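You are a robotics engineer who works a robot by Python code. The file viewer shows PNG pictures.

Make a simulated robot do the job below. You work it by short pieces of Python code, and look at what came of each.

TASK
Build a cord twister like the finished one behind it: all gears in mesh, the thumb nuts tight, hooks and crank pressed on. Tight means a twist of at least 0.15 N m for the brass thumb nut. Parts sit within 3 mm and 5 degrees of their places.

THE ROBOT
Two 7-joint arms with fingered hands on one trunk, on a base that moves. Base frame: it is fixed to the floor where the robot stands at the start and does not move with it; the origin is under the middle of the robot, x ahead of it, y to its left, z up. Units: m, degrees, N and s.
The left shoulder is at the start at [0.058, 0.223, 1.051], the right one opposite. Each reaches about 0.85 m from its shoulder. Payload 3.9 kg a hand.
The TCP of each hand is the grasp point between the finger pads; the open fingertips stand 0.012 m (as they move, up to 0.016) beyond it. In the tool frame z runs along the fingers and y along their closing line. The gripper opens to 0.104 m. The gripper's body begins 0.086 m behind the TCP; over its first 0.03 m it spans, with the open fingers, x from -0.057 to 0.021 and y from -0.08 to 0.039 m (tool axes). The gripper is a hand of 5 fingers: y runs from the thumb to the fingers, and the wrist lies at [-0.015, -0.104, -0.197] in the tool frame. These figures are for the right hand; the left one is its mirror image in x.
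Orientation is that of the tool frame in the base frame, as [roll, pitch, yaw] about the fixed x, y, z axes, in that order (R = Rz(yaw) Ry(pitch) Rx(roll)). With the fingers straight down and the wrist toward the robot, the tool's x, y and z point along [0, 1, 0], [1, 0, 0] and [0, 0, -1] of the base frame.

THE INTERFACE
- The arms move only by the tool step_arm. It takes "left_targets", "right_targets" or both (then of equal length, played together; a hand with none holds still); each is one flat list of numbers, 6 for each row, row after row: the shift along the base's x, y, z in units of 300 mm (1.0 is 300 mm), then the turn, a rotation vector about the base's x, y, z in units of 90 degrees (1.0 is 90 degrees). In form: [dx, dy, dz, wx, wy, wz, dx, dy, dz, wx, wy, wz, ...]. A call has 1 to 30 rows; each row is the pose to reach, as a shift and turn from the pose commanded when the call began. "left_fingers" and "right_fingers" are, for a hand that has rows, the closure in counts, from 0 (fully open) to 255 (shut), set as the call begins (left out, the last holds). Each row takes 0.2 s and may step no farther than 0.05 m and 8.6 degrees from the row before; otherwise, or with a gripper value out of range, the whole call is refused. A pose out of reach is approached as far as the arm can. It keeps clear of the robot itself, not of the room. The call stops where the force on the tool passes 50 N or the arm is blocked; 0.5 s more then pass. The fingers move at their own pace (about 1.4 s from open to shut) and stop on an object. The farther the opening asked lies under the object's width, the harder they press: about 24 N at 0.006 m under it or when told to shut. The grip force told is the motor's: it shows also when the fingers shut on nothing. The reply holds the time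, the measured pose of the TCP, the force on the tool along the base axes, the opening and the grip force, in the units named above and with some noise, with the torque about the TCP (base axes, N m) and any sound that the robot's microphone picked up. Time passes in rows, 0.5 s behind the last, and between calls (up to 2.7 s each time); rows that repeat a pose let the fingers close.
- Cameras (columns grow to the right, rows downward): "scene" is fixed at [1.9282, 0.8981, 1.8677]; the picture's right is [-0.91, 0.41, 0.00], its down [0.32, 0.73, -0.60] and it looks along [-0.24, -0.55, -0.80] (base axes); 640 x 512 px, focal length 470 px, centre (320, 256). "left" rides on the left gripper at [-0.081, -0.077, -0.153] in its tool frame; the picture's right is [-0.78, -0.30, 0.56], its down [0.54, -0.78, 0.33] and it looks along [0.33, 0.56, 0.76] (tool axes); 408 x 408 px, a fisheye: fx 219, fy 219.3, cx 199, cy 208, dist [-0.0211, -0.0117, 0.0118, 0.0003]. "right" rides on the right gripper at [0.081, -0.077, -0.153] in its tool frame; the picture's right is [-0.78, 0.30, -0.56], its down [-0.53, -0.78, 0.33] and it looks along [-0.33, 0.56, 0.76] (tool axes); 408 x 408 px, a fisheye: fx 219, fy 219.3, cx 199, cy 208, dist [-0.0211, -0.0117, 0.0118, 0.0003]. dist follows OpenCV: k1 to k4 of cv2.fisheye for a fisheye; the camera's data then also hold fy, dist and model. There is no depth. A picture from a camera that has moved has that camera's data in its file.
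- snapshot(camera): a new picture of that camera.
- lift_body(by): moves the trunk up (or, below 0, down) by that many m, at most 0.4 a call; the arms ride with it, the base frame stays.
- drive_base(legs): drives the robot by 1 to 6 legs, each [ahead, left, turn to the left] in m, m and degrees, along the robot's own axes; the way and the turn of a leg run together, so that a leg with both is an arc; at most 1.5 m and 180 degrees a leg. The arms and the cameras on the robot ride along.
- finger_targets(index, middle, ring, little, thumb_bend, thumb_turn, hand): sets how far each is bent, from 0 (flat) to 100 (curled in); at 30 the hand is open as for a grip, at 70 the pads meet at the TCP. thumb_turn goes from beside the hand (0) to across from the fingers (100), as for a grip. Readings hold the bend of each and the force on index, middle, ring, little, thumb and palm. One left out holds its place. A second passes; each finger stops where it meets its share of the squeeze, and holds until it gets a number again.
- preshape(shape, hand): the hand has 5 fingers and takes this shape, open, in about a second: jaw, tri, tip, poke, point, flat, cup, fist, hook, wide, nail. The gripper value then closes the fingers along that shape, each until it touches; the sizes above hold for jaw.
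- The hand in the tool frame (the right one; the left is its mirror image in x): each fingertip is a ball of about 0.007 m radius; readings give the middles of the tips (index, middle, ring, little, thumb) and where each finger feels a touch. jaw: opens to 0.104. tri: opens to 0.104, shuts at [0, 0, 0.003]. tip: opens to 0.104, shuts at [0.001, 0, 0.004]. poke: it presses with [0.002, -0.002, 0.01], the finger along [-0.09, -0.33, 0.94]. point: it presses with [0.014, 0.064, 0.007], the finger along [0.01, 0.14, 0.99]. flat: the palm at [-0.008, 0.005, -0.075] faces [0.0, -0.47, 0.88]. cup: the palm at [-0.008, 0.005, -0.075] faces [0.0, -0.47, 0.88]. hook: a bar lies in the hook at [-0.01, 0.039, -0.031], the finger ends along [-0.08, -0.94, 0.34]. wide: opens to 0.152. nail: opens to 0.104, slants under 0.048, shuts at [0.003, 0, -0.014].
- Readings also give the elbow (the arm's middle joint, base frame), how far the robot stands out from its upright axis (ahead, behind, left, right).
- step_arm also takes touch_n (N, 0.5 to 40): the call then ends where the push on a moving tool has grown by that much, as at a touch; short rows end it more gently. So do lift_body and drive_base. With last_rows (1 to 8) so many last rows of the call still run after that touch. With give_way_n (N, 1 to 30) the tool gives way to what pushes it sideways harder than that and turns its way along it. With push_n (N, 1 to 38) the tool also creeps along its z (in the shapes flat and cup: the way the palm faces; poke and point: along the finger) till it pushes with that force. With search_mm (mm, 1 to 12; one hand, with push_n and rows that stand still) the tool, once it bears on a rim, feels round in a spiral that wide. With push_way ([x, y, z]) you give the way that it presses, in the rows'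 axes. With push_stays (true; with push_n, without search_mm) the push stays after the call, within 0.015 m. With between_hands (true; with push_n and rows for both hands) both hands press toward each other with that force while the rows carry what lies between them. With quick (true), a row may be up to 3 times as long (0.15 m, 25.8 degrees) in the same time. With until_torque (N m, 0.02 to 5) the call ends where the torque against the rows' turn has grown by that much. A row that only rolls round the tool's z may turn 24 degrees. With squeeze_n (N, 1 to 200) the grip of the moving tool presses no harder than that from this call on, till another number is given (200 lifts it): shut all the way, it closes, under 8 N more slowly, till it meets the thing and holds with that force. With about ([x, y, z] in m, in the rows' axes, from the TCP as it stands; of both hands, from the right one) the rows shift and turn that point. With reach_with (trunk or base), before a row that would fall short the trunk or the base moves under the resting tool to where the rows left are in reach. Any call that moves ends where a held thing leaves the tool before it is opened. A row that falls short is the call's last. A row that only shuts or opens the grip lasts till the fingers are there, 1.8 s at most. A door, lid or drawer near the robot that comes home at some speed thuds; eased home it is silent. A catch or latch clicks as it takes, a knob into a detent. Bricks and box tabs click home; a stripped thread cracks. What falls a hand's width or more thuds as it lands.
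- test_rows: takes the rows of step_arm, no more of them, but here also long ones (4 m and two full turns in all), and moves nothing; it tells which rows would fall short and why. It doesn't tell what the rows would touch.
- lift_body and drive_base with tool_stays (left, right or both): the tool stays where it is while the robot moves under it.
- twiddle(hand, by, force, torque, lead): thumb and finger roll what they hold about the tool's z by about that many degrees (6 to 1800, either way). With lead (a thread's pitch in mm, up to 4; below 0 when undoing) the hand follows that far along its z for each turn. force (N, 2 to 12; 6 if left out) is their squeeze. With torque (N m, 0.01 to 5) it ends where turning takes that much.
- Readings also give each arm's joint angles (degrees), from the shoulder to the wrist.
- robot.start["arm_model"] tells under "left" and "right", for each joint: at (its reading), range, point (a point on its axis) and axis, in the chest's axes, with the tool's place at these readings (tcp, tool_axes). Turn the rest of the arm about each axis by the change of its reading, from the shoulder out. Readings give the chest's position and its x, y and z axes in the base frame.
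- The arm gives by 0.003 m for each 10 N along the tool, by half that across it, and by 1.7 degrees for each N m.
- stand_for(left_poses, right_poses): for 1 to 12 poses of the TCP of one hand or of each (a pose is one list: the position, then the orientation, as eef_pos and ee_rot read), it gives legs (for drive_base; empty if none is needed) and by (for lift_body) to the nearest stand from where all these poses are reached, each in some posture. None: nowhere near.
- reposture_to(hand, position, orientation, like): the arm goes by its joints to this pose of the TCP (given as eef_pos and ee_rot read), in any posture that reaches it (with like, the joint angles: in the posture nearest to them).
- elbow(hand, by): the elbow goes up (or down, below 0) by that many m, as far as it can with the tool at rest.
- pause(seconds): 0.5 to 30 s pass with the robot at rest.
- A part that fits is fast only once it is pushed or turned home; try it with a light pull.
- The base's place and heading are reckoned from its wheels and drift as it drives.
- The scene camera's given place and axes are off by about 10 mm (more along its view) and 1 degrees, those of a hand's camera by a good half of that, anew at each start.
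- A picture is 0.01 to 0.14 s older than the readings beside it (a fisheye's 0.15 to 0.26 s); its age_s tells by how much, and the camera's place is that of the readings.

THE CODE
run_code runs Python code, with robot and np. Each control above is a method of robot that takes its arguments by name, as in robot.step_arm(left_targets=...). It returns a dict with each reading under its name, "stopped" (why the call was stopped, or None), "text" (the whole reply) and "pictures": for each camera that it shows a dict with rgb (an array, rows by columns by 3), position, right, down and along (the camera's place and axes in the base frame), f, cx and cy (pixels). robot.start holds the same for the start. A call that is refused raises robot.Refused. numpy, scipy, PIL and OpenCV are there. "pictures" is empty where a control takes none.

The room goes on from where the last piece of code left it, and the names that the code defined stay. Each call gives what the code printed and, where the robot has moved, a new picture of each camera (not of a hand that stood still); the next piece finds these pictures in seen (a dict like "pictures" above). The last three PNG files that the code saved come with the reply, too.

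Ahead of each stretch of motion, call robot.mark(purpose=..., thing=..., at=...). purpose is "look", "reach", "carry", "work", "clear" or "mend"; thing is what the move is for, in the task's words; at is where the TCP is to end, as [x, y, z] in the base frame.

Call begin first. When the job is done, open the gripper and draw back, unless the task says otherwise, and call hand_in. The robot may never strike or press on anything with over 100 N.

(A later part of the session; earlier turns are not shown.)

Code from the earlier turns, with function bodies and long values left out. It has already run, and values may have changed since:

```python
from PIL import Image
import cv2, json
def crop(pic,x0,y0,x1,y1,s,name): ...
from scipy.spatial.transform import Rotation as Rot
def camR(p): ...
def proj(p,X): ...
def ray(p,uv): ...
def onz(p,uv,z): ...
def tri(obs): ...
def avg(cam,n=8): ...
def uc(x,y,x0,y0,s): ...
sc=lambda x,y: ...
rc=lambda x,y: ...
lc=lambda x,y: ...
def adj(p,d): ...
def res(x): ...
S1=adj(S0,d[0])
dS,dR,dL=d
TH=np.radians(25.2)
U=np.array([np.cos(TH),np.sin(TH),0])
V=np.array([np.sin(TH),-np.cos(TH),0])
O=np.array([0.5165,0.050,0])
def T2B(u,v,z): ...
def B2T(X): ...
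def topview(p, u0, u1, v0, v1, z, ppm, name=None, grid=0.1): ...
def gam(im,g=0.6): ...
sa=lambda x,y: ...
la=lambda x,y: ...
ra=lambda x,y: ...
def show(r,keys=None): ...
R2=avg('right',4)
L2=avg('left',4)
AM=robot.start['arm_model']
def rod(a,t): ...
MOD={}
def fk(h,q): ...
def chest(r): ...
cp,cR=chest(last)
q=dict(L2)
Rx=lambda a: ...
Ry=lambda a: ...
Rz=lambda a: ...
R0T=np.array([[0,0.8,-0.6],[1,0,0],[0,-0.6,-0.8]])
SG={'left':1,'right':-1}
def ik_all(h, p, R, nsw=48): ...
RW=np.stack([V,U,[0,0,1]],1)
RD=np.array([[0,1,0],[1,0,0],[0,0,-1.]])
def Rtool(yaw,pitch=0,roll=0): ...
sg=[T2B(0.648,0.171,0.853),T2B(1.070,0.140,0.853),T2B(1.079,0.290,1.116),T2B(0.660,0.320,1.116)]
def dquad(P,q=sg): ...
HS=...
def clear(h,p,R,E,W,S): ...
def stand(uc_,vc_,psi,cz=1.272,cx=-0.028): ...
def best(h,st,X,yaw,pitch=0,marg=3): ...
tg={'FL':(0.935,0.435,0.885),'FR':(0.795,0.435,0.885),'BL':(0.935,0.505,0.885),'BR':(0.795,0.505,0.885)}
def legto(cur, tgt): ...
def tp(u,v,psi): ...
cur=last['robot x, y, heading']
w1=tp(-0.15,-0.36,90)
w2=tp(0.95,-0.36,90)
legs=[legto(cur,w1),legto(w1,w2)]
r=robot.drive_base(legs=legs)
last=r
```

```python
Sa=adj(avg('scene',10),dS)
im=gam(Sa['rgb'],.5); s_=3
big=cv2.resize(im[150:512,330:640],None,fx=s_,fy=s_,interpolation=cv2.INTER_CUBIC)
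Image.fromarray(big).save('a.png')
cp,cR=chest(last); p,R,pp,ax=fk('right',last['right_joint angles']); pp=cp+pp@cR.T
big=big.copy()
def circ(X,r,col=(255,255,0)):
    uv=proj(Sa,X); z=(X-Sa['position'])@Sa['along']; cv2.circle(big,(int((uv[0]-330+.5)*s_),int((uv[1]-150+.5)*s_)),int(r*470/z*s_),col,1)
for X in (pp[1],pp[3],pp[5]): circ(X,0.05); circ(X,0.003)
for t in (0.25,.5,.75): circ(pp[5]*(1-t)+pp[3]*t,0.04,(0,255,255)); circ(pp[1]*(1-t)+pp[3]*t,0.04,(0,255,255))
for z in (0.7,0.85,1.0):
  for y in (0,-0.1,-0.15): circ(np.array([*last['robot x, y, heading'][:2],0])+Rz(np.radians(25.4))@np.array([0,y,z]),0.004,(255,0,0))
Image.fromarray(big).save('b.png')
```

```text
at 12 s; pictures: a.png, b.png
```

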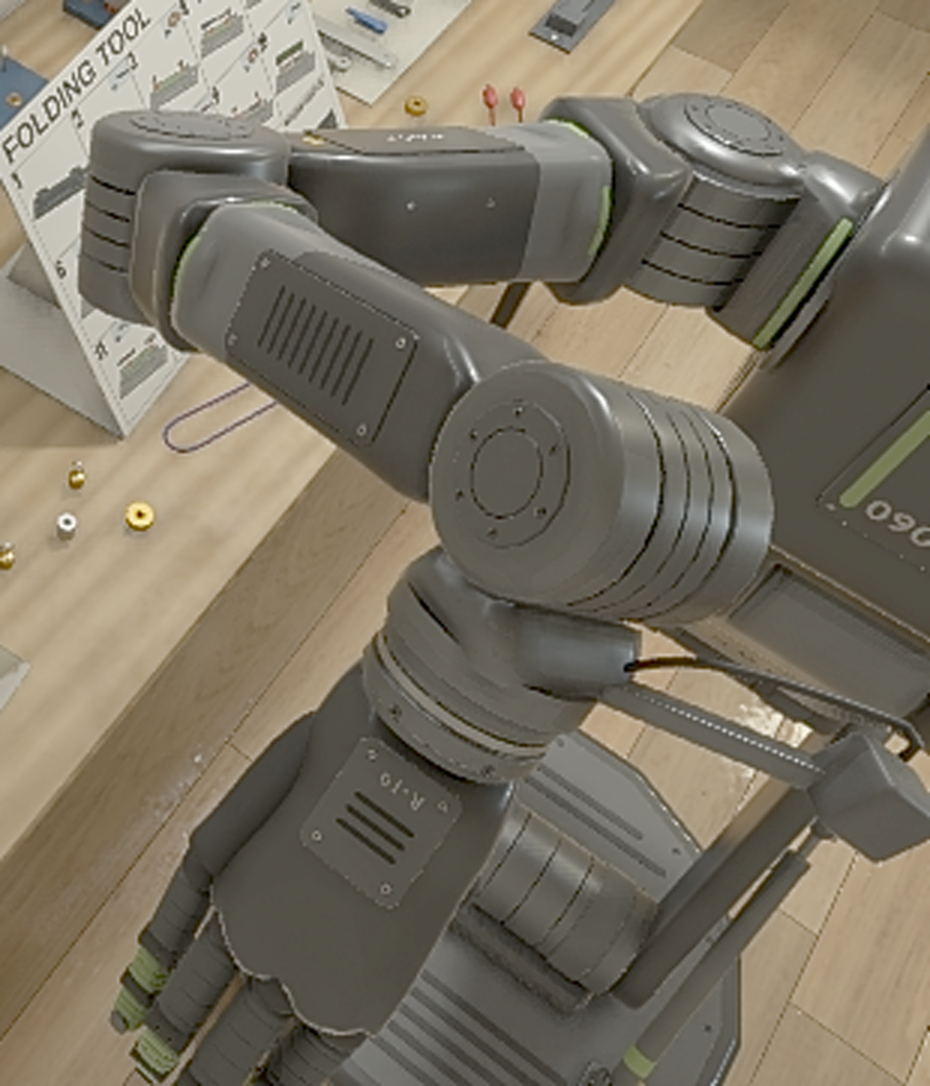

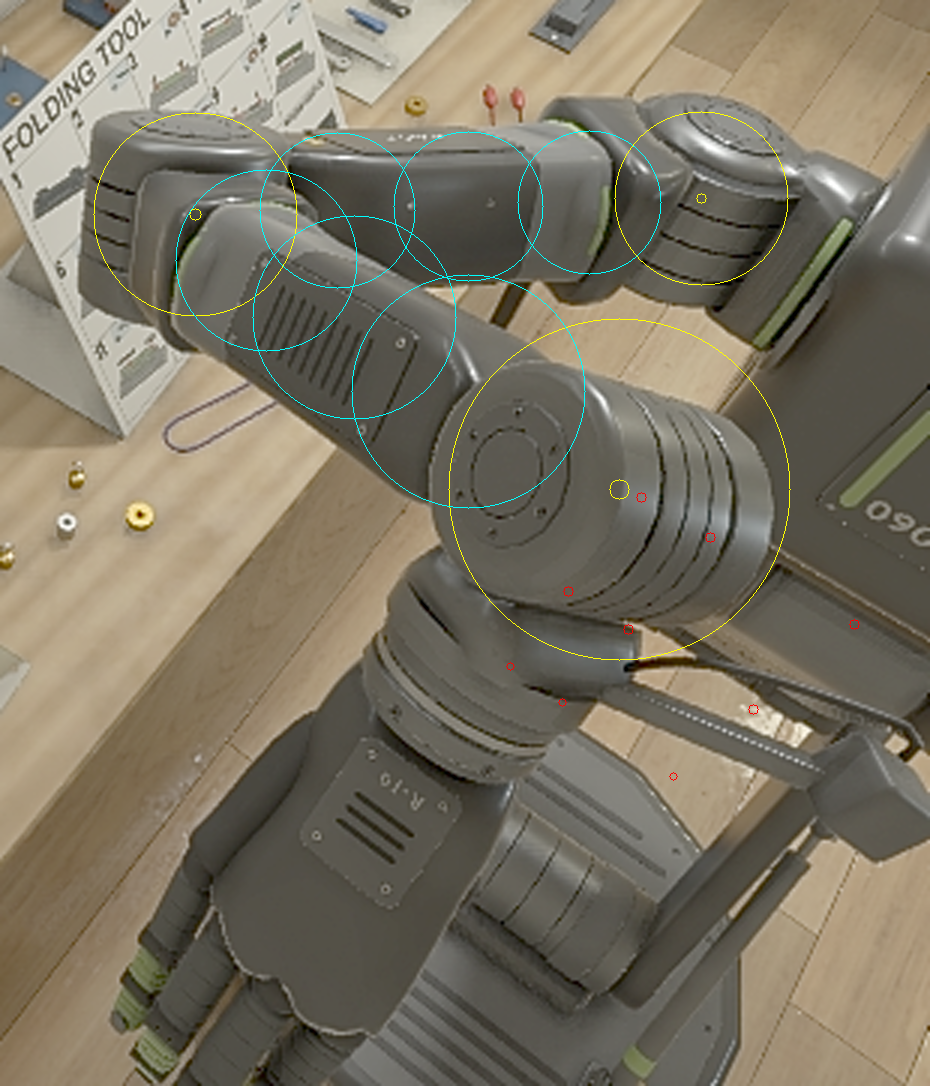

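```python
HS=np.array([[0.003,0.02,0.002,0.009],[0.008,0.032,-0.03,0.011],[0.01,0.028,-0.07,0.014],[-0.045,0.028,-0.06,0.013],[-0.045,0.02,-0.025,0.013],[0,-0.025,0,0.009],[0,-0.045,-0.06,0.02],
 [-0.017,-0.02,-0.10,0.042],[-0.015,-0.06,-0.14,0.042],[-0.015,-0.104,-0.197,0.05],[0.085,-0.082,-0.16,0.022]])
def clear(h,p,R,E,W,S):
    H=HS.copy(); H[:,0]*=-SG[h]; P=p+H[:,:3]@R.T; r=H[:,3]
    t=np.linspace(0,1,12)[:,None]; P=np.r_[P,W+(E-W)*t,E+(S-E)*t]; r=np.r_[r,0.038+0.025*t[:,0]**4,np.full(12,0.05)]
    return (dquad(P)-r).min(), (0.558-(P-O)@V-r).min()
parts={'sp1':(0.45,0.50),'sp2':(0.73,0.41),'sp3':(1.20,0.522),'sp4':(1.167,0.123),'g1':(0.69,0.066),'g2':(0.84,0.066),'g3':(1.10,0.49),'g4':(1.147,0.298),'gw':(1.165,0.388),'gg':(1.63,0.465),'crank':(1.52,0.445),
'h1':(1.555,0.523),'h2':(1.375,0.513),'h3':(1.22,0.143),'h4':(1.125,0.147),'n1':(0.558,0.151),'n2':(1.12,0.085),'n3':(1.258,0.5),'n4':(1.46,0.468),'cover':(1.333,0.113)}
import time; t0=time.time()
for s_ in ((0.95,-0.19,90),(1.1,-0.19,90),(1.0,-0.19,70),(1.15,-0.19,70),(1.1,-0.18,50),(1.25,-0.18,50)):
    st=stand(*s_); print(s_)
    for k,X in tg.items():
        row=''
        for yaw in (-90,-75,-60,-45,-30,0,30,45,60,90):
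            b=best('right',st,T2B(*X),yaw); row+=' %4d:'%yaw+('   --    ' if b is None else '%4.0f/%4.0f'%(b[0][0]*1000,b[0][1]*1000))
        print(' ',k,row)
    out=''
    for k,X in parts.items():
        ok=[]
        for yaw in range(-150,181,30):
            b=best('right',st,T2B(*X,0.865),yaw)
            if b is not None and b[0][0]>0.015 and b[0][1]>-0.012: ok.append(yaw)
        out+=' %s:%s'%(k,ok)
    print(out)
print(time.time()-t0)
```

```text
(0.95, -0.19, 90)
  FL   -90:  77/  16  -75:  55/  40  -60:  33/  68  -45:  15/  82  -30:   2/  80    0:  -7/  80   30:   8/  63   45:  24/  58   60:  29/  57   90:  51/  58
  FR   -90:  69/  16  -75:  47/  40  -60:  24/  68  -45:   6/  82  -30:  -7/  80    0: -16/  80   30:  -1/  63   45:  15/  58   60: -28/  57   90:  42/  58
  BL   -90: 119/ -54  -75: 105/ -30  -60:  89/  -2  -45:  74/  12  -30:  62/  10    0:  54/  10   30:  69/  -7   45:  82/ -12   60:  90/ -13   90: 112/ -12
  BR   -90: 114/ -54  -75:  99/ -30  -60:  82/  -2  -45:  67/  12  -30:  55/  10    0:  46/  10   30:  59/  -7   45:  35/ -12   60:  74/ -13   90:  79/ -12
 sp1:[] sp2:[-150, -120, -90, 90, 120, 150, 180] sp3:[-30, 0] sp4:[-150, -120, -90, -60, -30, 0, 30, 90] g1:[-150, -120, -90, -60, -30, 0, 30, 60, 90, 120, 150, 180] g2:[0, 30, 60, 90, 120, 150, 180] g3:[-60, -30, 0, 30, 60, 90] g4:[-150, -120, -90, -60, -30, 150, 180] gw:[-150, -120, -90, -60, -30, 0, 60, 90, 120, 150, 180] gg:[] crank:[] h1:[] h2:[0] h3:[-150, -120, -90, -60, -30, 0, 30, 60, 90, 120, 150, 180] h4:[-120, -60] n1:[-120, -60, -30, 0, 30, 60, 90, 120, 150] n2:[-120, -90, -60, -30, 0, 120, 150, 180] n3:[-60, -30, 0, 30, 60, 90] n4:[0, 30, 60] cover:[-150, -120, -90, -60, -30, 0, 30, 60, 90, 120, 150, 180]
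(1.1, -0.19, 90)
  FL   -90:  79/  16  -75:  56/  40  -60:  33/  68  -45:  15/  82  -30:   2/  80    0:  -7/  80   30:   8/  63   45: -30/  58   60:  29/  57   90:  51/  58
  FR   -90:  70/  16  -75:  47/  40  -60:  24/  68  -45:   6/  82  -30:  -7/  80    0: -16/  80   30:  -1/  63   45:  11/  58   60:  20/  57   90:  21/  58
  BL   -90: 123/ -54  -75: 108/ -30  -60:  92/  -2  -45:  77/  12  -30:  65/  10    0:  55/  10   30:  68/  -7   45:  77/ -12   60:  86/ -13   90:  78/ -12
  BR   -90: 100/ -54  -75:  93/ -30  -60:  80/  -2  -45: -32/  12  -30:  54/  10    0:  43/  10   30:  44/  -7   45:  39/ -12   60:   --       90:   --    
 sp1:[] sp2:[-150, -120, -90] sp3:[-30, 0] sp4:[-150, -120, -90, -60] g1:[-150, -120, -90, -60, -30, 0, 90, 120, 150, 180] g2:[-150, -120, -90, -60, -30, 0, 30, 60, 90, 120, 150, 180] g3:[-60, -30, 0, 30, 60, 90] g4:[-150, -120, -90, -60, -30, 150, 180] gw:[-150, -120, -90, -60, -30, 0, 60, 90, 120, 150, 180] gg:[30, 60] crank:[-30, 0, 30, 60, 90, 120] h1:[0] h2:[-60, -30, 0] h3:[-150, -120, -90, -60, -30, 120, 150, 180] h4:[-120] n1:[-120, -60, -30, 0, 180] n2:[-120, 150, 180] n3:[-60, -30, 0, 30, 60, 90] n4:[-60, -30, 0, 30, 60, 90] cover:[-150, -120, -90, -60, -30, 0, 30, 90, 120, 150, 180]
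(1.0, -0.19, 70)
  FL   -90:  74/  16  -75:  53/  40  -60:  33/  68  -45:  15/  82  -30:   2/  80    0:  -7/  80   30:   8/  63   45:  24/  58   60:  29/  57   90:  51/  58
  FR   -90:  66/  16  -75:  45/  40  -60:  24/  68  -45:   6/  82  -30:  -7/  80    0: -16/  80   30:  -1/  63   45:  15/  58   60:  20/  57   90:  42/  58
  BL   -90: 113/ -54  -75: 101/ -30  -60:  86/  -2  -45:  72/  12  -30:  60/  10    0:  52/  10   30:  66/  -7   45:  79/ -12   60:  90/ -13   90: 112/ -12
  BR   -90: 109/ -54  -75:  95/ -30  -60:  79/  -2  -45:  65/  12  -30:  52/  10    0:  44/  10   30:  57/  -7   45:  68/ -12   60:  79/ -13   90:  85/ -12
 sp1:[-60, -30] sp2:[-150, -120, -90, 90, 120, 150, 180] sp3:[-30, 0] sp4:[-150, -120, -90, -60, -30, 0, 30, 60, 90] g1:[-150, -120, -90, -60, -30, 0, 30, 60, 90, 120, 180] g2:[30, 60, 90, 120, 150, 180] g3:[-60, -30, 0, 30, 60, 90] g4:[-150, -120, -90, -60, -30, 150, 180] gw:[-150, -120, -90, -60, -30, 0, 60, 90, 120, 150, 180] gg:[] crank:[] h1:[] h2:[0] h3:[-150, -120, -90, -60, -30, 0, 30, 60, 90, 120, 150, 180] h4:[-120, -60] n1:[-120, -60, -30, 0, 30, 60, 90, 120, 150] n2:[-120, -90, -60, -30, 0, 120, 150, 180] n3:[-60, -30, 0, 30, 60, 90] n4:[30, 60] cover:[-150, -120, -90, -60, -30, 0, 30, 60, 90, 120, 150, 180]
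(1.15, -0.19, 70)
  FL   -90:  76/  16  -75:  55/  40  -60:  33/  68  -45:  15/  82  -30:   2/  80    0:  -7/  80   30:   8/  63   45:  24/  58   60:  29/  57   90:  51/  58
  FR   -90:  67/  16  -75:  47/  40  -60:  24/  68  -45:   6/  82  -30:  -7/  80    0: -16/  80   30:  -2/  63   45:  11/  58   60:  20/  57   90:  33/  58
  BL   -90: 118/ -54  -75: 104/ -30  -60:  89/  -2  -45:  75/  12  -30:  63/  10    0:  55/  10   30:  66/  -7   45:  77/ -12   60:  86/ -13   90:  89/ -12
  BR   -90: 105/ -54  -75:  93/ -30  -60:  79/  -2  -45:  64/  12  -30:  53/  10    0:  42/  10   30:   8/  -7   45:  44/ -12   60:  31/ -13   90:   --    
 sp1:[] sp2:[-120, -90] sp3:[-30, 0] sp4:[-150, -120, -90, -60] g1:[-150, -120, -90, -60, -30, 0, 30, 60, 90, 120, 150, 180] g2:[-150, -120, -90, -60, -30, 0, 30, 60, 90, 120, 180] g3:[-60, -30, 0, 30, 60, 90] g4:[-150, -120, -90, -60, -30, 150, 180] gw:[-150, -120, -90, -60, -30, 0, 60, 90, 120, 150, 180] gg:[] crank:[-30, 0, 30, 60, 90] h1:[] h2:[-60, -30, 0] h3:[-150, -120, -90, -60, -30, 90, 120, 150, 180] h4:[-120, -60] n1:[-120, -60, -30, 0, 180] n2:[-120, -90, 120, 150, 180] n3:[-60, -30, 0, 30, 60, 90] n4:[-30, 0, 30, 60, 90] cover:[-150, -120, -90, -60, -30, 0, 30, 60, 90, 120, 150, 180]
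(1.1, -0.18, 50)
  FL   -90:  67/  16  -75:  49/  40  -60:  29/  68  -45:  13/  82  -30:  -0/  80    0:  -9/  80   30:   7/  63   45:  21/  58   60:  29/  57   90:  51/  58
  FR   -90:  60/  16  -75:  41/  40  -60:  21/  68  -45:   5/  82  -30:  -7/  80    0: -16/  80   30:  -3/  63   45:  12/  58   60:  20/  57   90:  42/  58
  BL   -90:  83/ -54  -75:  76/ -30  -60:  79/  -2  -45:  66/  12  -30:  56/  10    0:  48/  10   30:  60/  -7   45:  72/ -12   60:  83/ -13   90:  85/ -12
  BR   -90:  92/ -54  -75:  85/ -30  -60:  72/  -2  -45:  58/  12  -30:  48/  10    0:  39/  10   30:  48/  -7   45:  56/ -12   60:  61/ -13   90:  31/ -12
 sp1:[] sp2:[-150, -120, -90, 90, 120, 150, 180] sp3:[-30, 0] sp4:[-150, -120, -90, -60, -30, 0, 30, 60, 90] g1:[-150, -120, -90, -60, -30, 0, 30, 60, 90, 120, 150, 180] g2:[-150, 0, 30, 60, 90, 120, 150, 180] g3:[-60, -30, 0, 30, 60, 90] g4:[-150, -120, -90, -60, -30, 150, 180] gw:[-150, -120, -90, -60, -30, 0, 90, 120, 150, 180] gg:[] crank:[] h1:[] h2:[0] h3:[-150, -120, -90, -60, -30, 0, 30, 60, 90, 120, 180] h4:[-120, -60] n1:[-120, -60, -30, 0, 30, 60, 90, 120, 150, 180] n2:[-120, -90, -60, -30, 0, 120, 150, 180] n3:[-60, -30, 0, 30, 60, 90] n4:[30, 60] cover:[-150, -120, -90, -60, -30, 0, 30, 60, 90, 120, 150, 180]
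(1.25, -0.18, 50)
  FL   -90:  70/  16  -75:  51/  40  -60:  31/  68  -45:  15/  82  -30:   2/  80    0:  -7/  80   30:   8/  63   45:  21/  58   60:  29/  57   90:  51/  58
  FR   -90:  59/  16  -75:  41/  40  -60:  23/  68  -45:   6/  82  -30:  -7/  80    0: -17/  80   30:  -9/  63   45:  -2/  58   60: -27/  57   90:   --    
  BL   -90: 102/ -54  -75:  93/ -30  -60:  82/  -2  -45:  68/  12  -30:  57/  10    0:  49/  10   30:  57/  -7   45:  64/ -12   60:  67/ -13   90:  30/ -12
  BR   -90:  83/ -54  -75:  79/ -30  -60:  67/  -2  -45:  55/  12  -30:  43/  10    0:  30/  10   30:  19/  -7   45:   --       60:   --       90:   --    
 sp1:[] sp2:[-120, -90] sp3:[-30, 0] sp4:[-150, -120, -90, -60, 90] g1:[-150, -120, -90, -60, -30, 0, 30, 60, 90, 120, 150, 180] g2:[-150, -120, -90, -60, -30, 0, 30, 60, 90, 120, 150, 180] g3:[-60, -30, 0, 30, 60, 90] g4:[-150, -120, -90, -60, -30, 150, 180] gw:[-150, -120, -90, -60, -30, 0, 60, 90, 120, 150, 180] gg:[] crank:[-30, 0, 30, 60, 90] h1:[] h2:[-60, -30, 0] h3:[-150, -120, -90, -60, -30, 90, 120, 150, 180] h4:[-120] n1:[-120, -60, -30, 0] n2:[-120, 90, 120, 150, 180] n3:[-60, -30, 0, 30, 60, 90] n4:[-60, -30, 0, 30, 60, 90] cover:[-150, -120, -90, -60, -30, 0, 30, 60, 90, 120, 150, 180]
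12.688916683197021
at 12 s; pictures: none, as the robot has not moved
```

```python
def sols(h,st,X,R,n=72):
    cp,cR=st; S=cp+cR@np.array([0.0378,SG[h]*0.223,0]); out=[]
    for q,E,W in ik_all(h,cR.T@(X-cp),cR.T@R,n):
        c=clear(h,X,R,cp+cR@E,cp+cR@W,S); out.append((q,B2T(cp+cR@E),c))
    return out
np.set_printoptions(suppress=True,precision=4,linewidth=200)
for s_ in ((0.98,-0.18,45),(1.1,-0.18,45),(1.0,-0.19,65),(1.2,-0.19,65)):
    st=stand(*s_); print(s_,'shoulder',B2T(st[0]+st[1]@np.array([0.0378,-0.223,0])))
    for k,yaw in (('FL',-75),('FR',-75),('BL',-45),('BR',-45)):
        ss=[s for s in sols('right',st,T2B(*tg[k]),Rtool(yaw),48) if s[2][0]>0.012 and s[0][1]<90]
        print(k,yaw)
        for s in ss[::2]: print('   ',np.round(s[0]),np.round(s[1],2),round(s[2][0]*1000))
```

```text
[  81.   79. -115.   89.   49.  -70.  120.] [0.66 0.27 1.25] 18
(1.1, -0.18, 45) shoulder [ 0.9492 -0.0154  1.272 ]
FL -75
    [  93.   -3.  130.   94. -137.  -24.   69.] [1.18 0.22 1.28] 16
    [  97.    1.  135.   94. -154.  -21.   81.] [1.17 0.23 1.3 ] 24
    [100.   5. 141.  94.   7.  19. -83.] [1.15 0.24 1.32] 30
    [ 101.   69. -142.   94.   70.  -80.  153.] [0.83 0.29 1.28] 31
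    [  90.   72. -126.   94.   66.  -85.  151.] [0.81 0.28 1.26] 24
    [  73.   75. -105.   94.   61.  -90.  148.] [0.8  0.27 1.24] 14
FR -75
    [ 86.  11. 122.  95. -98. -24.  23.] [1.12 0.26 1.24] 15
    [  90.   14.  126.   95. -106.  -18.   26.] [1.1  0.27 1.26] 23
    [  95.   17.  131.   95. -119.  -13.   34.] [1.09 0.28 1.28] 29
    [  99.   21.  135.   95. -144.   -8.   55.] [1.07 0.29 1.3 ] 32
    [103.  25. 138.  95. -12.   7. -82.] [1.05 0.29 1.32] 35
    [107.  29. 142.  95. -50.  10. -48.] [1.02 0.3  1.34] 38
    [110.  33. 145.  95. -68.  15. -34.] [1.   0.3  1.35] 38
BL -45
    [ 86.  -0. 121.  89. -85. -22.  -2.] [1.17 0.23 1.24] 18
    [ 94.   6. 132.  89. -95. -11.  -1.] [1.15 0.25 1.28] 38
    [ 101.   13.  142.   89.   -4.    2. -103.] [1.11 0.27 1.32] 51
    [104.  17. 147.  89. -73.   6. -39.] [1.09 0.28 1.33] 56
    [  95.   74. -133.   89. -126.   68.  -56.] [0.8  0.28 1.27] 35
    [  78.   76. -111.   89. -130.   72.  -59.] [0.79 0.27 1.25] 26
    [  56.   77.  -84.   89. -134.   76.  -63.] [0.78 0.26 1.22] 12
BR -45
    [ 83.  17. 120.  87. -62. -29. -34.] [1.09 0.28 1.22] 24
    [ 87.  19. 124.  87. -62. -24. -39.] [1.07 0.29 1.25] 35
    [ 92.  22. 128.  87. -61. -19. -46.] [1.06 0.29 1.27] 42
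    [ 96.  26. 132.  87. -57. -15. -56.] [1.04 0.3  1.29] 47
    [100.  29. 135.  87. -47. -10. -71.] [1.02 0.3  1.31] 51
    [ 104.   33.  139.   87.  -23.   -7. -100.] [1.   0.3  1.32] 53
    [ 108.   36.  143.   87.   16.   -7. -145.] [0.98 0.31 1.33] 55
    [ 111.   41.  146.   87. -136.   10.    2.] [0.96 0.3  1.34] 55
(1.0, -0.19, 65) shoulder [0.9146 0.0162 1.272 ]
FL -75
    [  93.    9.  129.   99. -134.  -25.   71.] [1.18 0.21 1.28] 15
    [  97.   13.  134.   99. -149.  -21.   82.] [1.16 0.23 1.3 ] 24
    [101.  17. 138.  99.  11.  19. -82.] [1.15 0.24 1.32] 31
    [109.  25. 145.  99. 150. -21. 133.] [1.11 0.27 1.35] 41
    [-18.  86. -14.  99.  64. -92. 156.] [0.79 0.32 1.24] 30
    [-25.  81.  -2.  99.  59. -97. 153.] [0.77 0.31 1.22] 18
FR -75
    [ 85.  22. 124. 103. -90. -25.  20.] [1.12 0.27 1.23] 15
    [ 90.  26. 126. 103. -95. -19.  21.] [1.11 0.28 1.26] 24
    [  95.   29.  129.  103. -103.  -13.   24.] [1.09 0.29 1.28] 31
    [ 100.   33.  131.  103. -120.   -7.   37.] [1.08 0.3  1.3 ] 36
    [105.  37. 133. 103.  -4.   4. -83.] [1.05 0.31 1.32] 39
    [110.  41. 135. 103. -62.   8. -29.] [1.03 0.32 1.34] 41
    [115.  45. 137. 103. -78.  13. -18.] [1.   0.32 1.36] 42
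    [121.  49. 137. 103. -85.  19. -15.] [0.97 0.33 1.37] 43
    [127.  53. 138. 103. -90.  25. -14.] [0.94 0.33 1.37] 43
    [134.  57. 137. 103. -94.  31. -14.] [0.91 0.33 1.38] 43
    [141.  61. 135. 103. -98.  37. -16.] [0.88 0.33 1.38] 42
    [ 150.   65.  132.  103. -101.   43.  -17.] [0.85 0.32 1.37] 41
    [ 161.   69.  127.  103. -104.   49.  -19.] [0.82 0.32 1.37] 40
BL -45
    [ 86.  11. 122.  95. -82. -23.   0.] [1.17 0.22 1.24] 16
    [ 95.  18. 130.  95. -89. -11.  -3.] [1.15 0.25 1.28] 39
    [103.  25. 138.  95. 149.  -1. 110.] [1.11 0.27 1.32] 54
    [107.  29. 142.  95.  94.  -6. 160.] [1.09 0.29 1.34] 59
    [110.  33. 145.  95.  88. -12. 161.] [1.07 0.3  1.35] 62
    [-47.  81.  18.  95.  46. -80. 125.] [0.76 0.3  1.23] 29
    [-39.  76.  15.  95.  42. -84. 121.] [0.75 0.29 1.2 ] 12
BR -45
    [ 81.  28. 122.  96. -55. -31. -36.] [1.09 0.29 1.22] 24
    [ 86.  31. 124.  96. -54. -26. -43.] [1.08 0.3  1.24] 37
    [ 91.  34. 127.  96. -50. -22. -51.] [1.07 0.31 1.27] 47
    [ 97.  37. 129.  96. -44. -17. -63.] [1.05 0.31 1.29] 52
    [102.  41. 131.  96. -32. -14. -80.] [1.03 0.32 1.31] 57
    [ 107.   44.  132.   96.  -13.  -11. -105.] [1.01 0.33 1.33] 59
    [ 119.   52.  134.   96.   31.  -14. -160.] [0.96 0.33 1.35] 63
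    [ 126.   55.  134.   96. -136.   17.    2.] [0.93 0.33 1.36] 63
    [ 133.   59.  133.   96. -130.   21.  -10.] [0.9  0.33 1.37] 63
    [ 141.   63.  131.   96. -126.   26.  -18.] [0.88 0.33 1.37] 62
    [ 151.   66.  128.   96. -125.   31.  -26.] [0.85 0.32 1.37] 60
    [ 162.   69.  122.   96. -125.   35.  -32.] [0.82 0.32 1.36] 58
(1.2, -0.19, 65) shoulder [1.1146 0.0162 1.272 ]
FL -75
    [ 35.  14.  97. 101. -56. -74.  29.] [1.23 0.18 1.01] 20
    [ 41.  14. 101. 101. -59. -69.  26.] [1.25 0.19 1.03] 24
    [ 46.  16. 104. 101. -62. -63.  23.] [1.27 0.21 1.05] 27
    [ 52.  17. 108. 101. -65. -58.  20.] [1.28 0.22 1.08] 30
    [ 57.  19. 111. 101. -68. -52.  17.] [1.29 0.24 1.1 ] 32
    [ 63.  21. 114. 101. -71. -47.  14.] [1.29 0.25 1.13] 34
    [ 68.  24. 117. 101. -73. -41.  11.] [1.3  0.26 1.16] 36
    [ 74.  26. 120. 101. -76. -35.   9.] [1.29 0.28 1.18] 38
    [ 79.  29. 122. 101. -78. -29.   6.] [1.29 0.29 1.21] 40
    [ 90.  35. 126. 101. -83. -17.   1.] [1.26 0.31 1.26] 46
    [101.  42. 129. 101. -86.  -6.  -5.] [1.22 0.32 1.31] 51
    [ 107.   46.  130.  101. -112.    1.   17.] [1.2  0.33 1.32] 53
    [120.  53. 130. 101.  84. -12. 172.] [1.15 0.33 1.35] 54
    [128.  57. 129. 101.  82. -18. 169.] [1.12 0.33 1.36] 54
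    [136.  60. 127. 101.  80. -24. 167.] [1.09 0.33 1.37] 53
    [146.  63. 123. 101.  78. -30. 164.] [1.06 0.32 1.38] 52
    [157.  66. 118. 101.  76. -36. 162.] [1.03 0.32 1.38] 51
FR -75
    [ 65.  48. 126.  89. -68. -37.  -8.] [1.17 0.32 1.17] 20
    [ 71.  51. 127.  89. 109.  32. 169.] [1.16 0.33 1.2 ] 34
    [ 78.  54. 127.  89. 107.  26. 165.] [1.15 0.34 1.22] 41
    [ 85.  57. 127.  89. 106.  21. 161.] [1.14 0.34 1.25] 44
    [ 93.  60. 126.  89. 105.  16. 157.] [1.13 0.34 1.27] 45
    [102.  63. 124.  89. 106.  11. 151.] [1.11 0.34 1.29] 46
    [112.  66. 120.  89. 114.   6. 137.] [1.09 0.34 1.31] 46
    [ 136.   70.  108.   89. -112.    6.   -7.] [1.05 0.33 1.34] 44
    [ 151.   71.  100.   89. -106.   11.  -19.] [1.02 0.32 1.35] 42
    [ 167.   72.   90.   89. -105.   16.  -25.] [1.   0.31 1.35] 40
BL -45
    [ 31.  20.  97.  93. -35. -69.   1.] [1.2  0.2  1.01] 13
    [ 42.  22. 104.  93. -41. -62.  -9.] [1.23 0.23 1.05] 26
    [ 47.  24. 107.  93. -44. -58. -14.] [1.24 0.24 1.07] 30
    [ 53.  26. 110.  93. -46. -54. -19.] [1.25 0.25 1.09] 32
    [ 58.  28. 113.  93. -48. -50. -23.] [1.26 0.27 1.12] 34
    [ 64.  30. 116.  93. -50. -46. -28.] [1.26 0.28 1.14] 38
    [ 69.  32. 119.  93. -51. -42. -34.] [1.26 0.29 1.17] 42
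    [ 75.  35. 121.  93. -51. -37. -39.] [1.25 0.3  1.19] 47
    [ 80.  38. 123.  93. -51. -33. -45.] [1.25 0.31 1.22] 53
    [ 86.  40. 125.  93. -50. -29. -52.] [1.23 0.32 1.24] 59
    [ 92.  44. 126.  93. -48. -24. -61.] [1.22 0.33 1.27] 64
    [ 97.  47. 128.  93. -43. -20. -71.] [1.2  0.33 1.29] 68
    [104.  50. 128.  93. -34. -17. -85.] [1.18 0.34 1.31] 71
    [ 110.   53.  128.   93.  -21.  -14. -104.] [1.16 0.34 1.32] 72
    [ 117.   56.  128.   93.   -3.  -13. -128.] [1.14 0.34 1.34] 73
    [ 125.   60.  127.   93. -163.   14.   27.] [1.11 0.33 1.35] 73
    [144.  65. 120.  93.  41. -19. 171.] [1.06 0.33 1.36] 71
    [156.  68. 115.  93.  47. -23. 160.] [1.03 0.32 1.37] 69
    [170.  70. 108.  93.  50. -27. 151.] [1.   0.31 1.36] 66
BR -45
    [ 63.  56. 129.  78. -51. -42. -47.] [1.13 0.33 1.18] 26
    [ 69.  59. 130.  78. -53. -38. -51.] [1.12 0.34 1.21] 42
    [ 76.  62. 130.  78. -55. -34. -56.] [1.11 0.34 1.23] 53
    [ 84.  64. 129.  78. -56. -30. -62.] [1.1  0.34 1.25] 58
    [ 93.  67. 127.  78. -56. -26. -67.] [1.09 0.34 1.27] 60
    [103.  70. 123.  78. -56. -22. -74.] [1.07 0.34 1.28] 61
    [115.  72. 118.  78. -54. -18. -82.] [1.05 0.34 1.3 ] 61
    [129.  74. 110.  78. -49. -14. -94.] [1.03 0.33 1.31] 60
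    [ 146.   75.  100.   78.  -38.  -11. -110.] [1.01 0.32 1.32] 59
    [ 164.   76.   89.   78.  -18.   -8. -137.] [0.99 0.32 1.33] 57
at 12 s; pictures: none, as the robot has not moved
```

```python
def nat(h,st,X,R,n=72,m=6):
    rng=MOD[h]['rng']
    return [s for s in sols(h,st,X,R,n) if s[0][1]<82 and s[0][2]<20 and s[0][3]>25 and np.all(s[0]>rng[:,0]+m) and np.all(s[0]<rng[:,1]-m)]
tg2=dict(tg); tg2.update({'sun':(0.897,0.47,0.885),'green':(0.82,0.47,0.895)})
for h,s_ in (('left',(0.87,-0.10,0)),('left',(0.98,-0.10,0)),('left',(0.85,-0.15,-25)),('left',(0.98,-0.15,-25)),('right',(0.87,-0.10,0)),('right',(0.95,-0.15,25))):
    st=stand(*s_); print(h,s_,'shoulder',B2T(st[0]+st[1]@np.array([0.0378,SG[h]*0.223,0])))
    for k in tg2:
        row=''
        for yaw in (-90,-60,-45,-30,0,30,45,60,90):
            ss=nat(h,st,T2B(*tg2[k]),Rtool(yaw),48)
            good=[s for s in ss if s[2][0]>0.008]
            if not good: row+=' %3d:        --       '%yaw; continue
            b=max(good,key=lambda s:s[2][0])
            row+=' %3d:%3.0f/%3.0f z%.2f q6 %3.0f'%(yaw,b[2][0]*1000,b[2][1]*1000,min(s[1][2] for s in good),abs(b[0][5]))
        print(' ',k.ljust(5),row)
```

```text
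--       
  FR     -90: 19/ 58 z1.22 q6  43 -60: 14/ 57 z1.26 q6  14 -45:        --        -30:        --          0:        --         30:        --         45:        --         60:        --         90:        --       
  BL     -90:        --        -60: 37/-13 z1.18 q6  28 -45: 37/-12 z1.19 q6  15 -30: 31/ -7 z1.23 q6  14   0: 20/ 10 z1.24 q6  36  30: 18/ 10 z1.24 q6  54  45: 16/ 12 z1.24 q6  64  60:        --         90:        --       
  BR     -90:        --        -60:  8/-13 z1.21 q6  33 -45: 16/-12 z1.22 q6  21 -30: 13/ -7 z1.23 q6  23   0:        --         30:        --         45:        --         60:        --         90:        --       
  sun    -90: 24/ 23 z1.20 q6  52 -60: 33/ 22 z1.22 q6  19 -45: 25/ 23 z1.25 q6  12 -30: 16/ 28 z1.26 q6  19   0:        --         30:        --         45:        --         60:        --         90:        --       
  green  -90:        --        -60: 33/ 22 z1.21 q6  20 -45: 26/ 23 z1.23 q6  14 -30: 15/ 28 z1.25 q6  22   0:        --         30:        --         45:        --         60:        --         90:        --       
left (0.98, -0.1, 0) shoulder [ 1.203  -0.0902  1.272 ]
  FL     -90: 38/ 58 z1.10 q6  41 -60: 25/ 57 z1.07 q6  12 -45: 12/ 58 z1.27 q6  13 -30:        --          0:        --         30:        --         45:        --         60:        --         90:        --       
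  FR     -90:        --        -60:        --        -45:        --        -30:        --          0:        --         30:        --         45:        --         60:        --         90:        --       
  BL     -90:        --        -60: 30/-13 z1.15 q6  30 -45: 31/-12 z1.15 q6  19 -30: 25/ -7 z1.20 q6  20   0: 15/ 10 z1.25 q6  38  30:        --         45:        --         60:        --         90:        --       
  BR     -90:        --        -60:        --        -45:        --        -30:        --          0:        --         30:        --         45:        --         60:        --         90:        --       
  sun    -90:        --        -60: 24/ 22 z1.21 q6  22 -45: 20/ 23 z1.23 q6  17 -30: 11/ 28 z1.24 q6  24   0:        --         30:        --         45:        --         60:        --         90:        --       
  green  -90:        --        -60:        --        -45:        --        -30:        --          0:        --         30:        --         45:        --         60:        --         90:        --       
left (0.85, -0.15, -25) shoulder [ 1.048  -0.0469  1.272 ]
  FL     -90: 52/ 58 z1.09 q6  36 -60: 27/ 57 z1.19 q6  12 -45: 12/ 58 z1.28 q6  15 -30:        --          0:        --         30:        --         45:        --         60: 10/ 68 z1.28 q6  77  90: 37/ 16 z1.21 q6  81
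  FR     -90: 52/ 58 z1.20 q6  31 -60: 24/ 57 z1.23 q6  15 -45: 13/ 58 z1.27 q6  19 -30:        --          0:        --         30:        --         45:        --         60:        --         90:        --       
  BL     -90: 55/-12 z1.18 q6  52 -60: 54/-13 z1.12 q6  22 -45: 47/-12 z1.15 q6  14 -30: 38/ -7 z1.21 q6  20   0: 32/ 10 z1.22 q6  41  30: 36/ 10 z1.21 q6  57  45: 40/ 12 z1.20 q6  65  60: 43/ -2 z1.20 q6  73  90: 35/-54 z1.20 q6  84
  BR     -90: 33/-12 z1.19 q6  50 -60: 53/-13 z1.20 q6  18 -45: 48/-12 z1.20 q6  14 -30: 39/ -7 z1.22 q6  23   0: 25/ 10 z1.23 q6  43  30: 20/ 10 z1.22 q6  59  45: 16/ 12 z1.22 q6  68  60:        --         90:        --       
  sun    -90: 59/ 23 z1.19 q6  41 -60: 48/ 22 z1.21 q6  13 -45: 36/ 23 z1.23 q6  12 -30: 25/ 28 z1.24 q6  23   0:  9/ 45 z1.28 q6  48  30: 12/ 45 z1.26 q6  63  45: 20/ 47 z1.23 q6  66  60: 28/ 33 z1.21 q6  73  90: 34/-19 z1.20 q6  86
  green  -90: 64/ 23 z1.20 q6  39 -60: 51/ 22 z1.22 q6  12 -45: 41/ 23 z1.21 q6  14 -30: 27/ 28 z1.23 q6  26   0:  9/ 45 z1.28 q6  46  30: 10/ 45 z1.26 q6  65  45: 15/ 47 z1.24 q6  68  60: 21/ 33 z1.23 q6  76  90:        --       
left (0.98, -0.15, -25) shoulder [ 1.178  -0.0469  1.272 ]
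  FL     -90: 62/ 58 z1.04 q6  34 -60: 33/ 57 z1.03 q6  24 -45: 23/ 58 z1.09 q6  19 -30:  9/ 63 z1.29 q6  32   0:        --         30:        --         45:        --         60:        --         90:  9/ 16 z1.22 q6  91
  FR     -90: 32/ 58 z1.20 q6  36 -60: 24/ 57 z1.21 q6  12 -45: 10/ 58 z1.26 q6  19 -30:        --          0:        --         30:        --         45:        --         60:        --         90:        --       
  BL     -90: 51/-12 z1.13 q6  50 -60: 67/-13 z1.06 q6  18 -45: 58/-12 z1.05 q6  14 -30: 48/ -7 z1.07 q6  23   0: 35/ 10 z1.21 q6  42  30: 28/ 10 z1.21 q6  62  45: 26/ 12 z1.20 q6  67  60: 14/ -2 z1.21 q6  76  90:        --       
  BR     -90:        --        -60: 24/-13 z1.20 q6  27 -45: 28/-12 z1.20 q6  20 -30: 23/ -7 z1.21 q6  25   0:        --         30:        --         45:        --         60:        --         90:        --       
  sun    -90: 54/ 23 z1.12 q6  39 -60: 50/ 22 z1.07 q6  14 -45: 40/ 23 z1.13 q6  18 -30: 29/ 28 z1.21 q6  25   0: 10/ 45 z1.26 q6  49  30:        --         45:        --         60:        --         90:        --       
  green  -90: 34/ 23 z1.19 q6  45 -60: 45/ 22 z1.19 q6  17 -45: 35/ 23 z1.20 q6  20 -30: 24/ 28 z1.22 q6  26   0:        --         30:        --         45:        --         60:        --         90:        --       
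right (0.87, -0.1, 0) shoulder [ 0.647  -0.0902  1.272 ]
  FL     -90:        --        -60:        --        -45:        --        -30:        --          0:        --         30:        --         45:        --         60:        --         90: 14/ 58 z1.23 q6  42
  FR     -90:        --        -60:        --        -45:        --        -30:        --          0:        --         30:        --         45:        --         60:        --         90: 18/ 58 z1.21 q6  43
  BL     -90:        --        -60:        --        -45:        --        -30:        --          0:        --         30:  8/ -7 z1.24 q6  22  45: 12/-12 z1.24 q6  20  60:        --         90:        --       
  BR     -90:        --        -60:        --        -45: 10/ 12 z1.25 q6  63 -30:  9/ 10 z1.27 q6  53   0:        --         30: 12/ -7 z1.28 q6  13  45: 13/-12 z1.24 q6  18  60: 17/-13 z1.22 q6  29  90:        --       
  sun    -90:        --        -60:        --        -45:        --        -30:        --          0:        --         30:        --         45: 10/ 23 z1.27 q6  12  60: 13/ 22 z1.25 q6  21  90:        --       
  green  -90:        --        -60: 12/ 33 z1.25 q6  72 -45:        --        -30:        --          0:        --         30:        --         45: 13/ 23 z1.27 q6  11  60: 21/ 22 z1.25 q6  20  90: 23/ 23 z1.21 q6  52
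right (0.95, -0.15, 25) shoulder [ 0.752  -0.0469  1.272 ]
  FL     -90: 31/ 16 z1.21 q6  84 -60: 12/ 68 z1.26 q6  77 -45:        --        -30:        --          0:        --         30:        --         45:        --         60: 16/ 57 z1.27 q6  10  90: 38/ 58 z1.22 q6  32
  FR     -90: 34/ 16 z1.23 q6  80 -60:        --        -45:        --        -30:        --          0:        --         30:        --         45:        --         60:        --         90: 22/ 58 z1.23 q6  42
  BL     -90:        --        -60: 33/ -2 z1.21 q6  74 -45: 34/ 12 z1.22 q6  66 -30: 31/ 10 z1.23 q6  58   0: 25/ 10 z1.24 q6  42  30: 29/ -7 z1.23 q6  22  45: 35/-12 z1.22 q6  14  60: 42/-13 z1.22 q6  19  90: 37/-12 z1.20 q6  49
  BR     -90: 44/-54 z1.20 q6  80 -60: 41/ -2 z1.23 q6  67 -45: 28/ 12 z1.24 q6  64 -30: 21/ 10 z1.26 q6  55   0:  9/ 10 z1.28 q6  37  30: 16/ -7 z1.26 q6  13  45: 17/-12 z1.25 q6  17  60: 31/-13 z1.22 q6  26  90: 34/-12 z1.21 q6  57
  sun    -90: 36/-19 z1.21 q6  85 -60: 30/ 33 z1.23 q6  73 -45: 21/ 47 z1.25 q6  66 -30: 10/ 45 z1.28 q6  63   0:        --         30:  9/ 28 z1.29 q6  23  45: 20/ 23 z1.27 q6  11  60: 23/ 22 z1.25 q6  16  90: 45/ 23 z1.22 q6  41
  green  -90: 49/-19 z1.21 q6  83 -60: 32/ 33 z1.23 q6  72 -45: 16/ 47 z1.26 q6  70 -30:        --          0:        --         30:        --         45:  9/ 23 z1.27 q6  16  60: 18/ 22 z1.25 q6  21  90: 43/ 23 z1.21 q6  46
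at 12 s; pictures: none, as the robot has not moved
```

```python
cur=last['robot x, y, heading']; w1=tp(0.62,-0.34,-10); w2=tp(0.46,-0.20,-35)
legs=[legto(cur,w1),legto(w1,w2)]; print(legs)
# check the arcs
def arc(cur,leg,n=10):
    out=[]
    for t in np.linspace(0,1,n+1):
        th=np.radians(leg[2]*t); d=np.array(leg[:2])*t
        if abs(th)>1e-6: d=np.array([[np.sin(th),-(1-np.cos(th))],[1-np.cos(th),np.sin(th)]])/th@d
        X=np.r_[cur[0],cur[1],0]+Rz(np.radians(cur[2]))@np.r_[d,0]; out.append(np.r_[B2T(X)[:2],cur[2]+leg[2]*t-np.degrees(TH)+90])
    return np.array(out)
A=np.r_[arc(cur,legs[0]),arc(w1,legs[1],5)]; print(A)
assert A[:,1].max()<-0.195
robot.mark(purpose='reach',thing='spacer beside the finished twister',at=list(T2B(0.36,0.27,1.365)))
r=robot.drive_base(legs=legs); last=r; show(r); print(w2)
```

```text
[[-0.22465189518202286, -0.30578652505517573, -100.19999999999999], [0.19209268374405156, -0.09499683902961112, -25.0]]
[[  0.9522  -0.362   90.2   ]
 [  0.9273  -0.3335  80.18  ]
 [  0.8977  -0.3097  70.16  ]
 [  0.8646  -0.2914  60.14  ]
 [  0.8287  -0.2792  50.12  ]
 [  0.7912  -0.2734  40.1   ]
 [  0.7533  -0.2742  30.08  ]
 [  0.7162  -0.2816  20.06  ]
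 [  0.6809  -0.2953  10.04  ]
 [  0.6485  -0.315    0.02  ]
 [  0.62    -0.34   -10.    ]
 [  0.62    -0.34   -10.    ]
 [  0.5931  -0.3066 -15.    ]
 [  0.5635  -0.2757 -20.    ]
 [  0.5312  -0.2475 -25.    ]
 [  0.4967  -0.2222 -30.    ]
 [  0.46    -0.2    -35.    ]]
t: 18.8
left_eef_pos: [0.9022, -0.0394, 1.3656]
left_ee_rot: [-179.6, 0.0, -14.6]
left_wrist_force: [0.0, 0.1, -0.5]
left_moment: [-0.01, -0.02, 0.01]
left_opening: 0.1037
left_grasp_force: 0.1
left_shape: jaw
left_bend: [30.0, 30.0, 30.0, 30.0, 30.0, 97.0]
left_finger forces: [0.0, 0.0, 0.1, 0.0, 0.0, 0.0]
left_fingertips: [[-0.0065, 0.0585, 0.0028], [0.0113, 0.059, 0.0046], [0.0287, 0.0601, 0.0003], [0.0425, 0.0564, -0.0193], [-0.0002, -0.0582, 0.0012]]
left_joint angles: [105.5, 37.6, -52.6, 99.2, 75.7, -115.5, 52.8]
left_elbow: [1.1665, 0.0761, 1.3549]
right_eef_pos: [0.5388, -0.0171, 1.3149]
right_ee_rot: [180.0, -0.2, -14.7]
right_wrist_force: [-0.7, -0.1, 0.5]
right_moment: [0.0, -0.03, -0.03]
right_opening: 0.1036
right_grasp_force: 0.2
right_shape: jaw
right_bend: [30.0, 30.0, 30.0, 30.0, 30.0, 97.0]
right_finger forces: [0.0, 0.0, 0.0, 0.0, 0.0, 0.0]
right_fingertips: [[0.0062, 0.0579, 0.0036], [-0.011, 0.0589, 0.0039], [-0.0274, 0.0589, -0.0001], [-0.0429, 0.057, -0.0189], [0.0002, -0.0589, 0.0013]]
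right_joint angles: [105.6, 36.4, -67.1, 92.0, -107.1, 99.8, -129.3]
right_elbow: [0.3757, 0.277, 1.3541]
trunk travel left (down, up): [-0.387, 0.005]
robot x, y, heading: [0.8362, 0.4369, -104.7]
stands out: [0.592, 0.303, 0.489, 0.481]
chest position: [0.8407, 0.4643, 1.2729]
chest axes: [[-0.2535, -0.9673, -0.0032], [0.9673, -0.2535, 0.0006], [-0.0014, -0.003, 1.0]]
cut short: leg 1
(np.float64(0.8475645858213545), np.float64(0.42682388461313736), np.float64(-99.8))
at 19 s; pictures: scene, right, left
```

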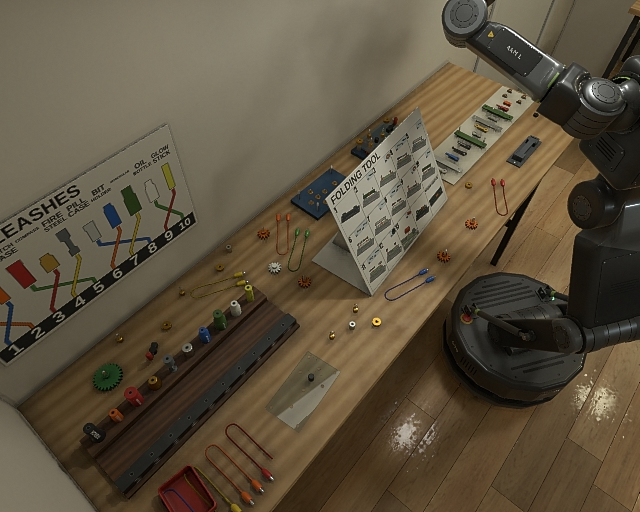

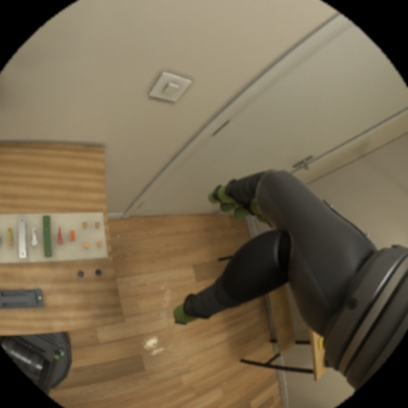

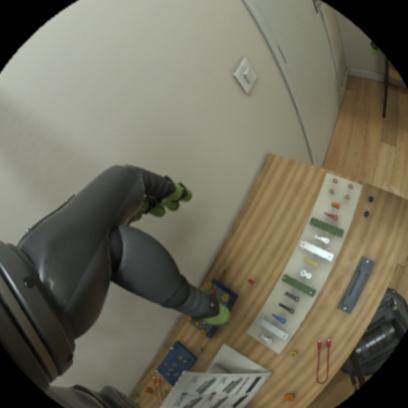

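```python
print(last['stopped'], B2T([*last['robot x, y, heading'][:2],0]))
Sa=adj(avg('scene',10),dS)
im=gam(Sa['rgb'],.5); s_=4; x0,y0=430,80
big=cv2.resize(im[y0:420,x0:640],None,fx=s_,fy=s_,interpolation=cv2.INTER_CUBIC).copy()
bx,by,bh=last['robot x, y, heading']
def rb(x,y,z): return np.array([bx,by,0])+Rz(np.radians(bh))@np.array([x,y,z])
def pt(X): uv=proj(Sa,X); return (int((uv[0]-x0+.5)*s_),int((uv[1]-y0+.5)*s_))
for z,col in ((0.85,(255,0,0)),(0.95,(255,255,0))):
    c=[rb(0.05,0.13,z),rb(0.05,-0.13,z),rb(-0.15,-0.13,z),rb(-0.15,0.13,z)]
    for i in range(4): cv2.line(big,pt(c[i]),pt(c[(i+1)%4]),col,1)
c=[rb(0.26*np.cos(a),0.26*np.sin(a),0.05) for a in np.linspace(0,2*np.pi,40)]
for i in range(39): cv2.line(big,pt(c[i]),pt(c[i+1]),(0,255,255),1)
Image.fromarray(big).save('a.png')
La=avg('left',6); q=dict(La); q['rgb']=gam(La['rgb'],.8); crop(q,130,250,290,408,8,'b.png')
```

```text
None [ 0.454 -0.214  0.   ]
at 19 s; pictures: a.png, b.png
```

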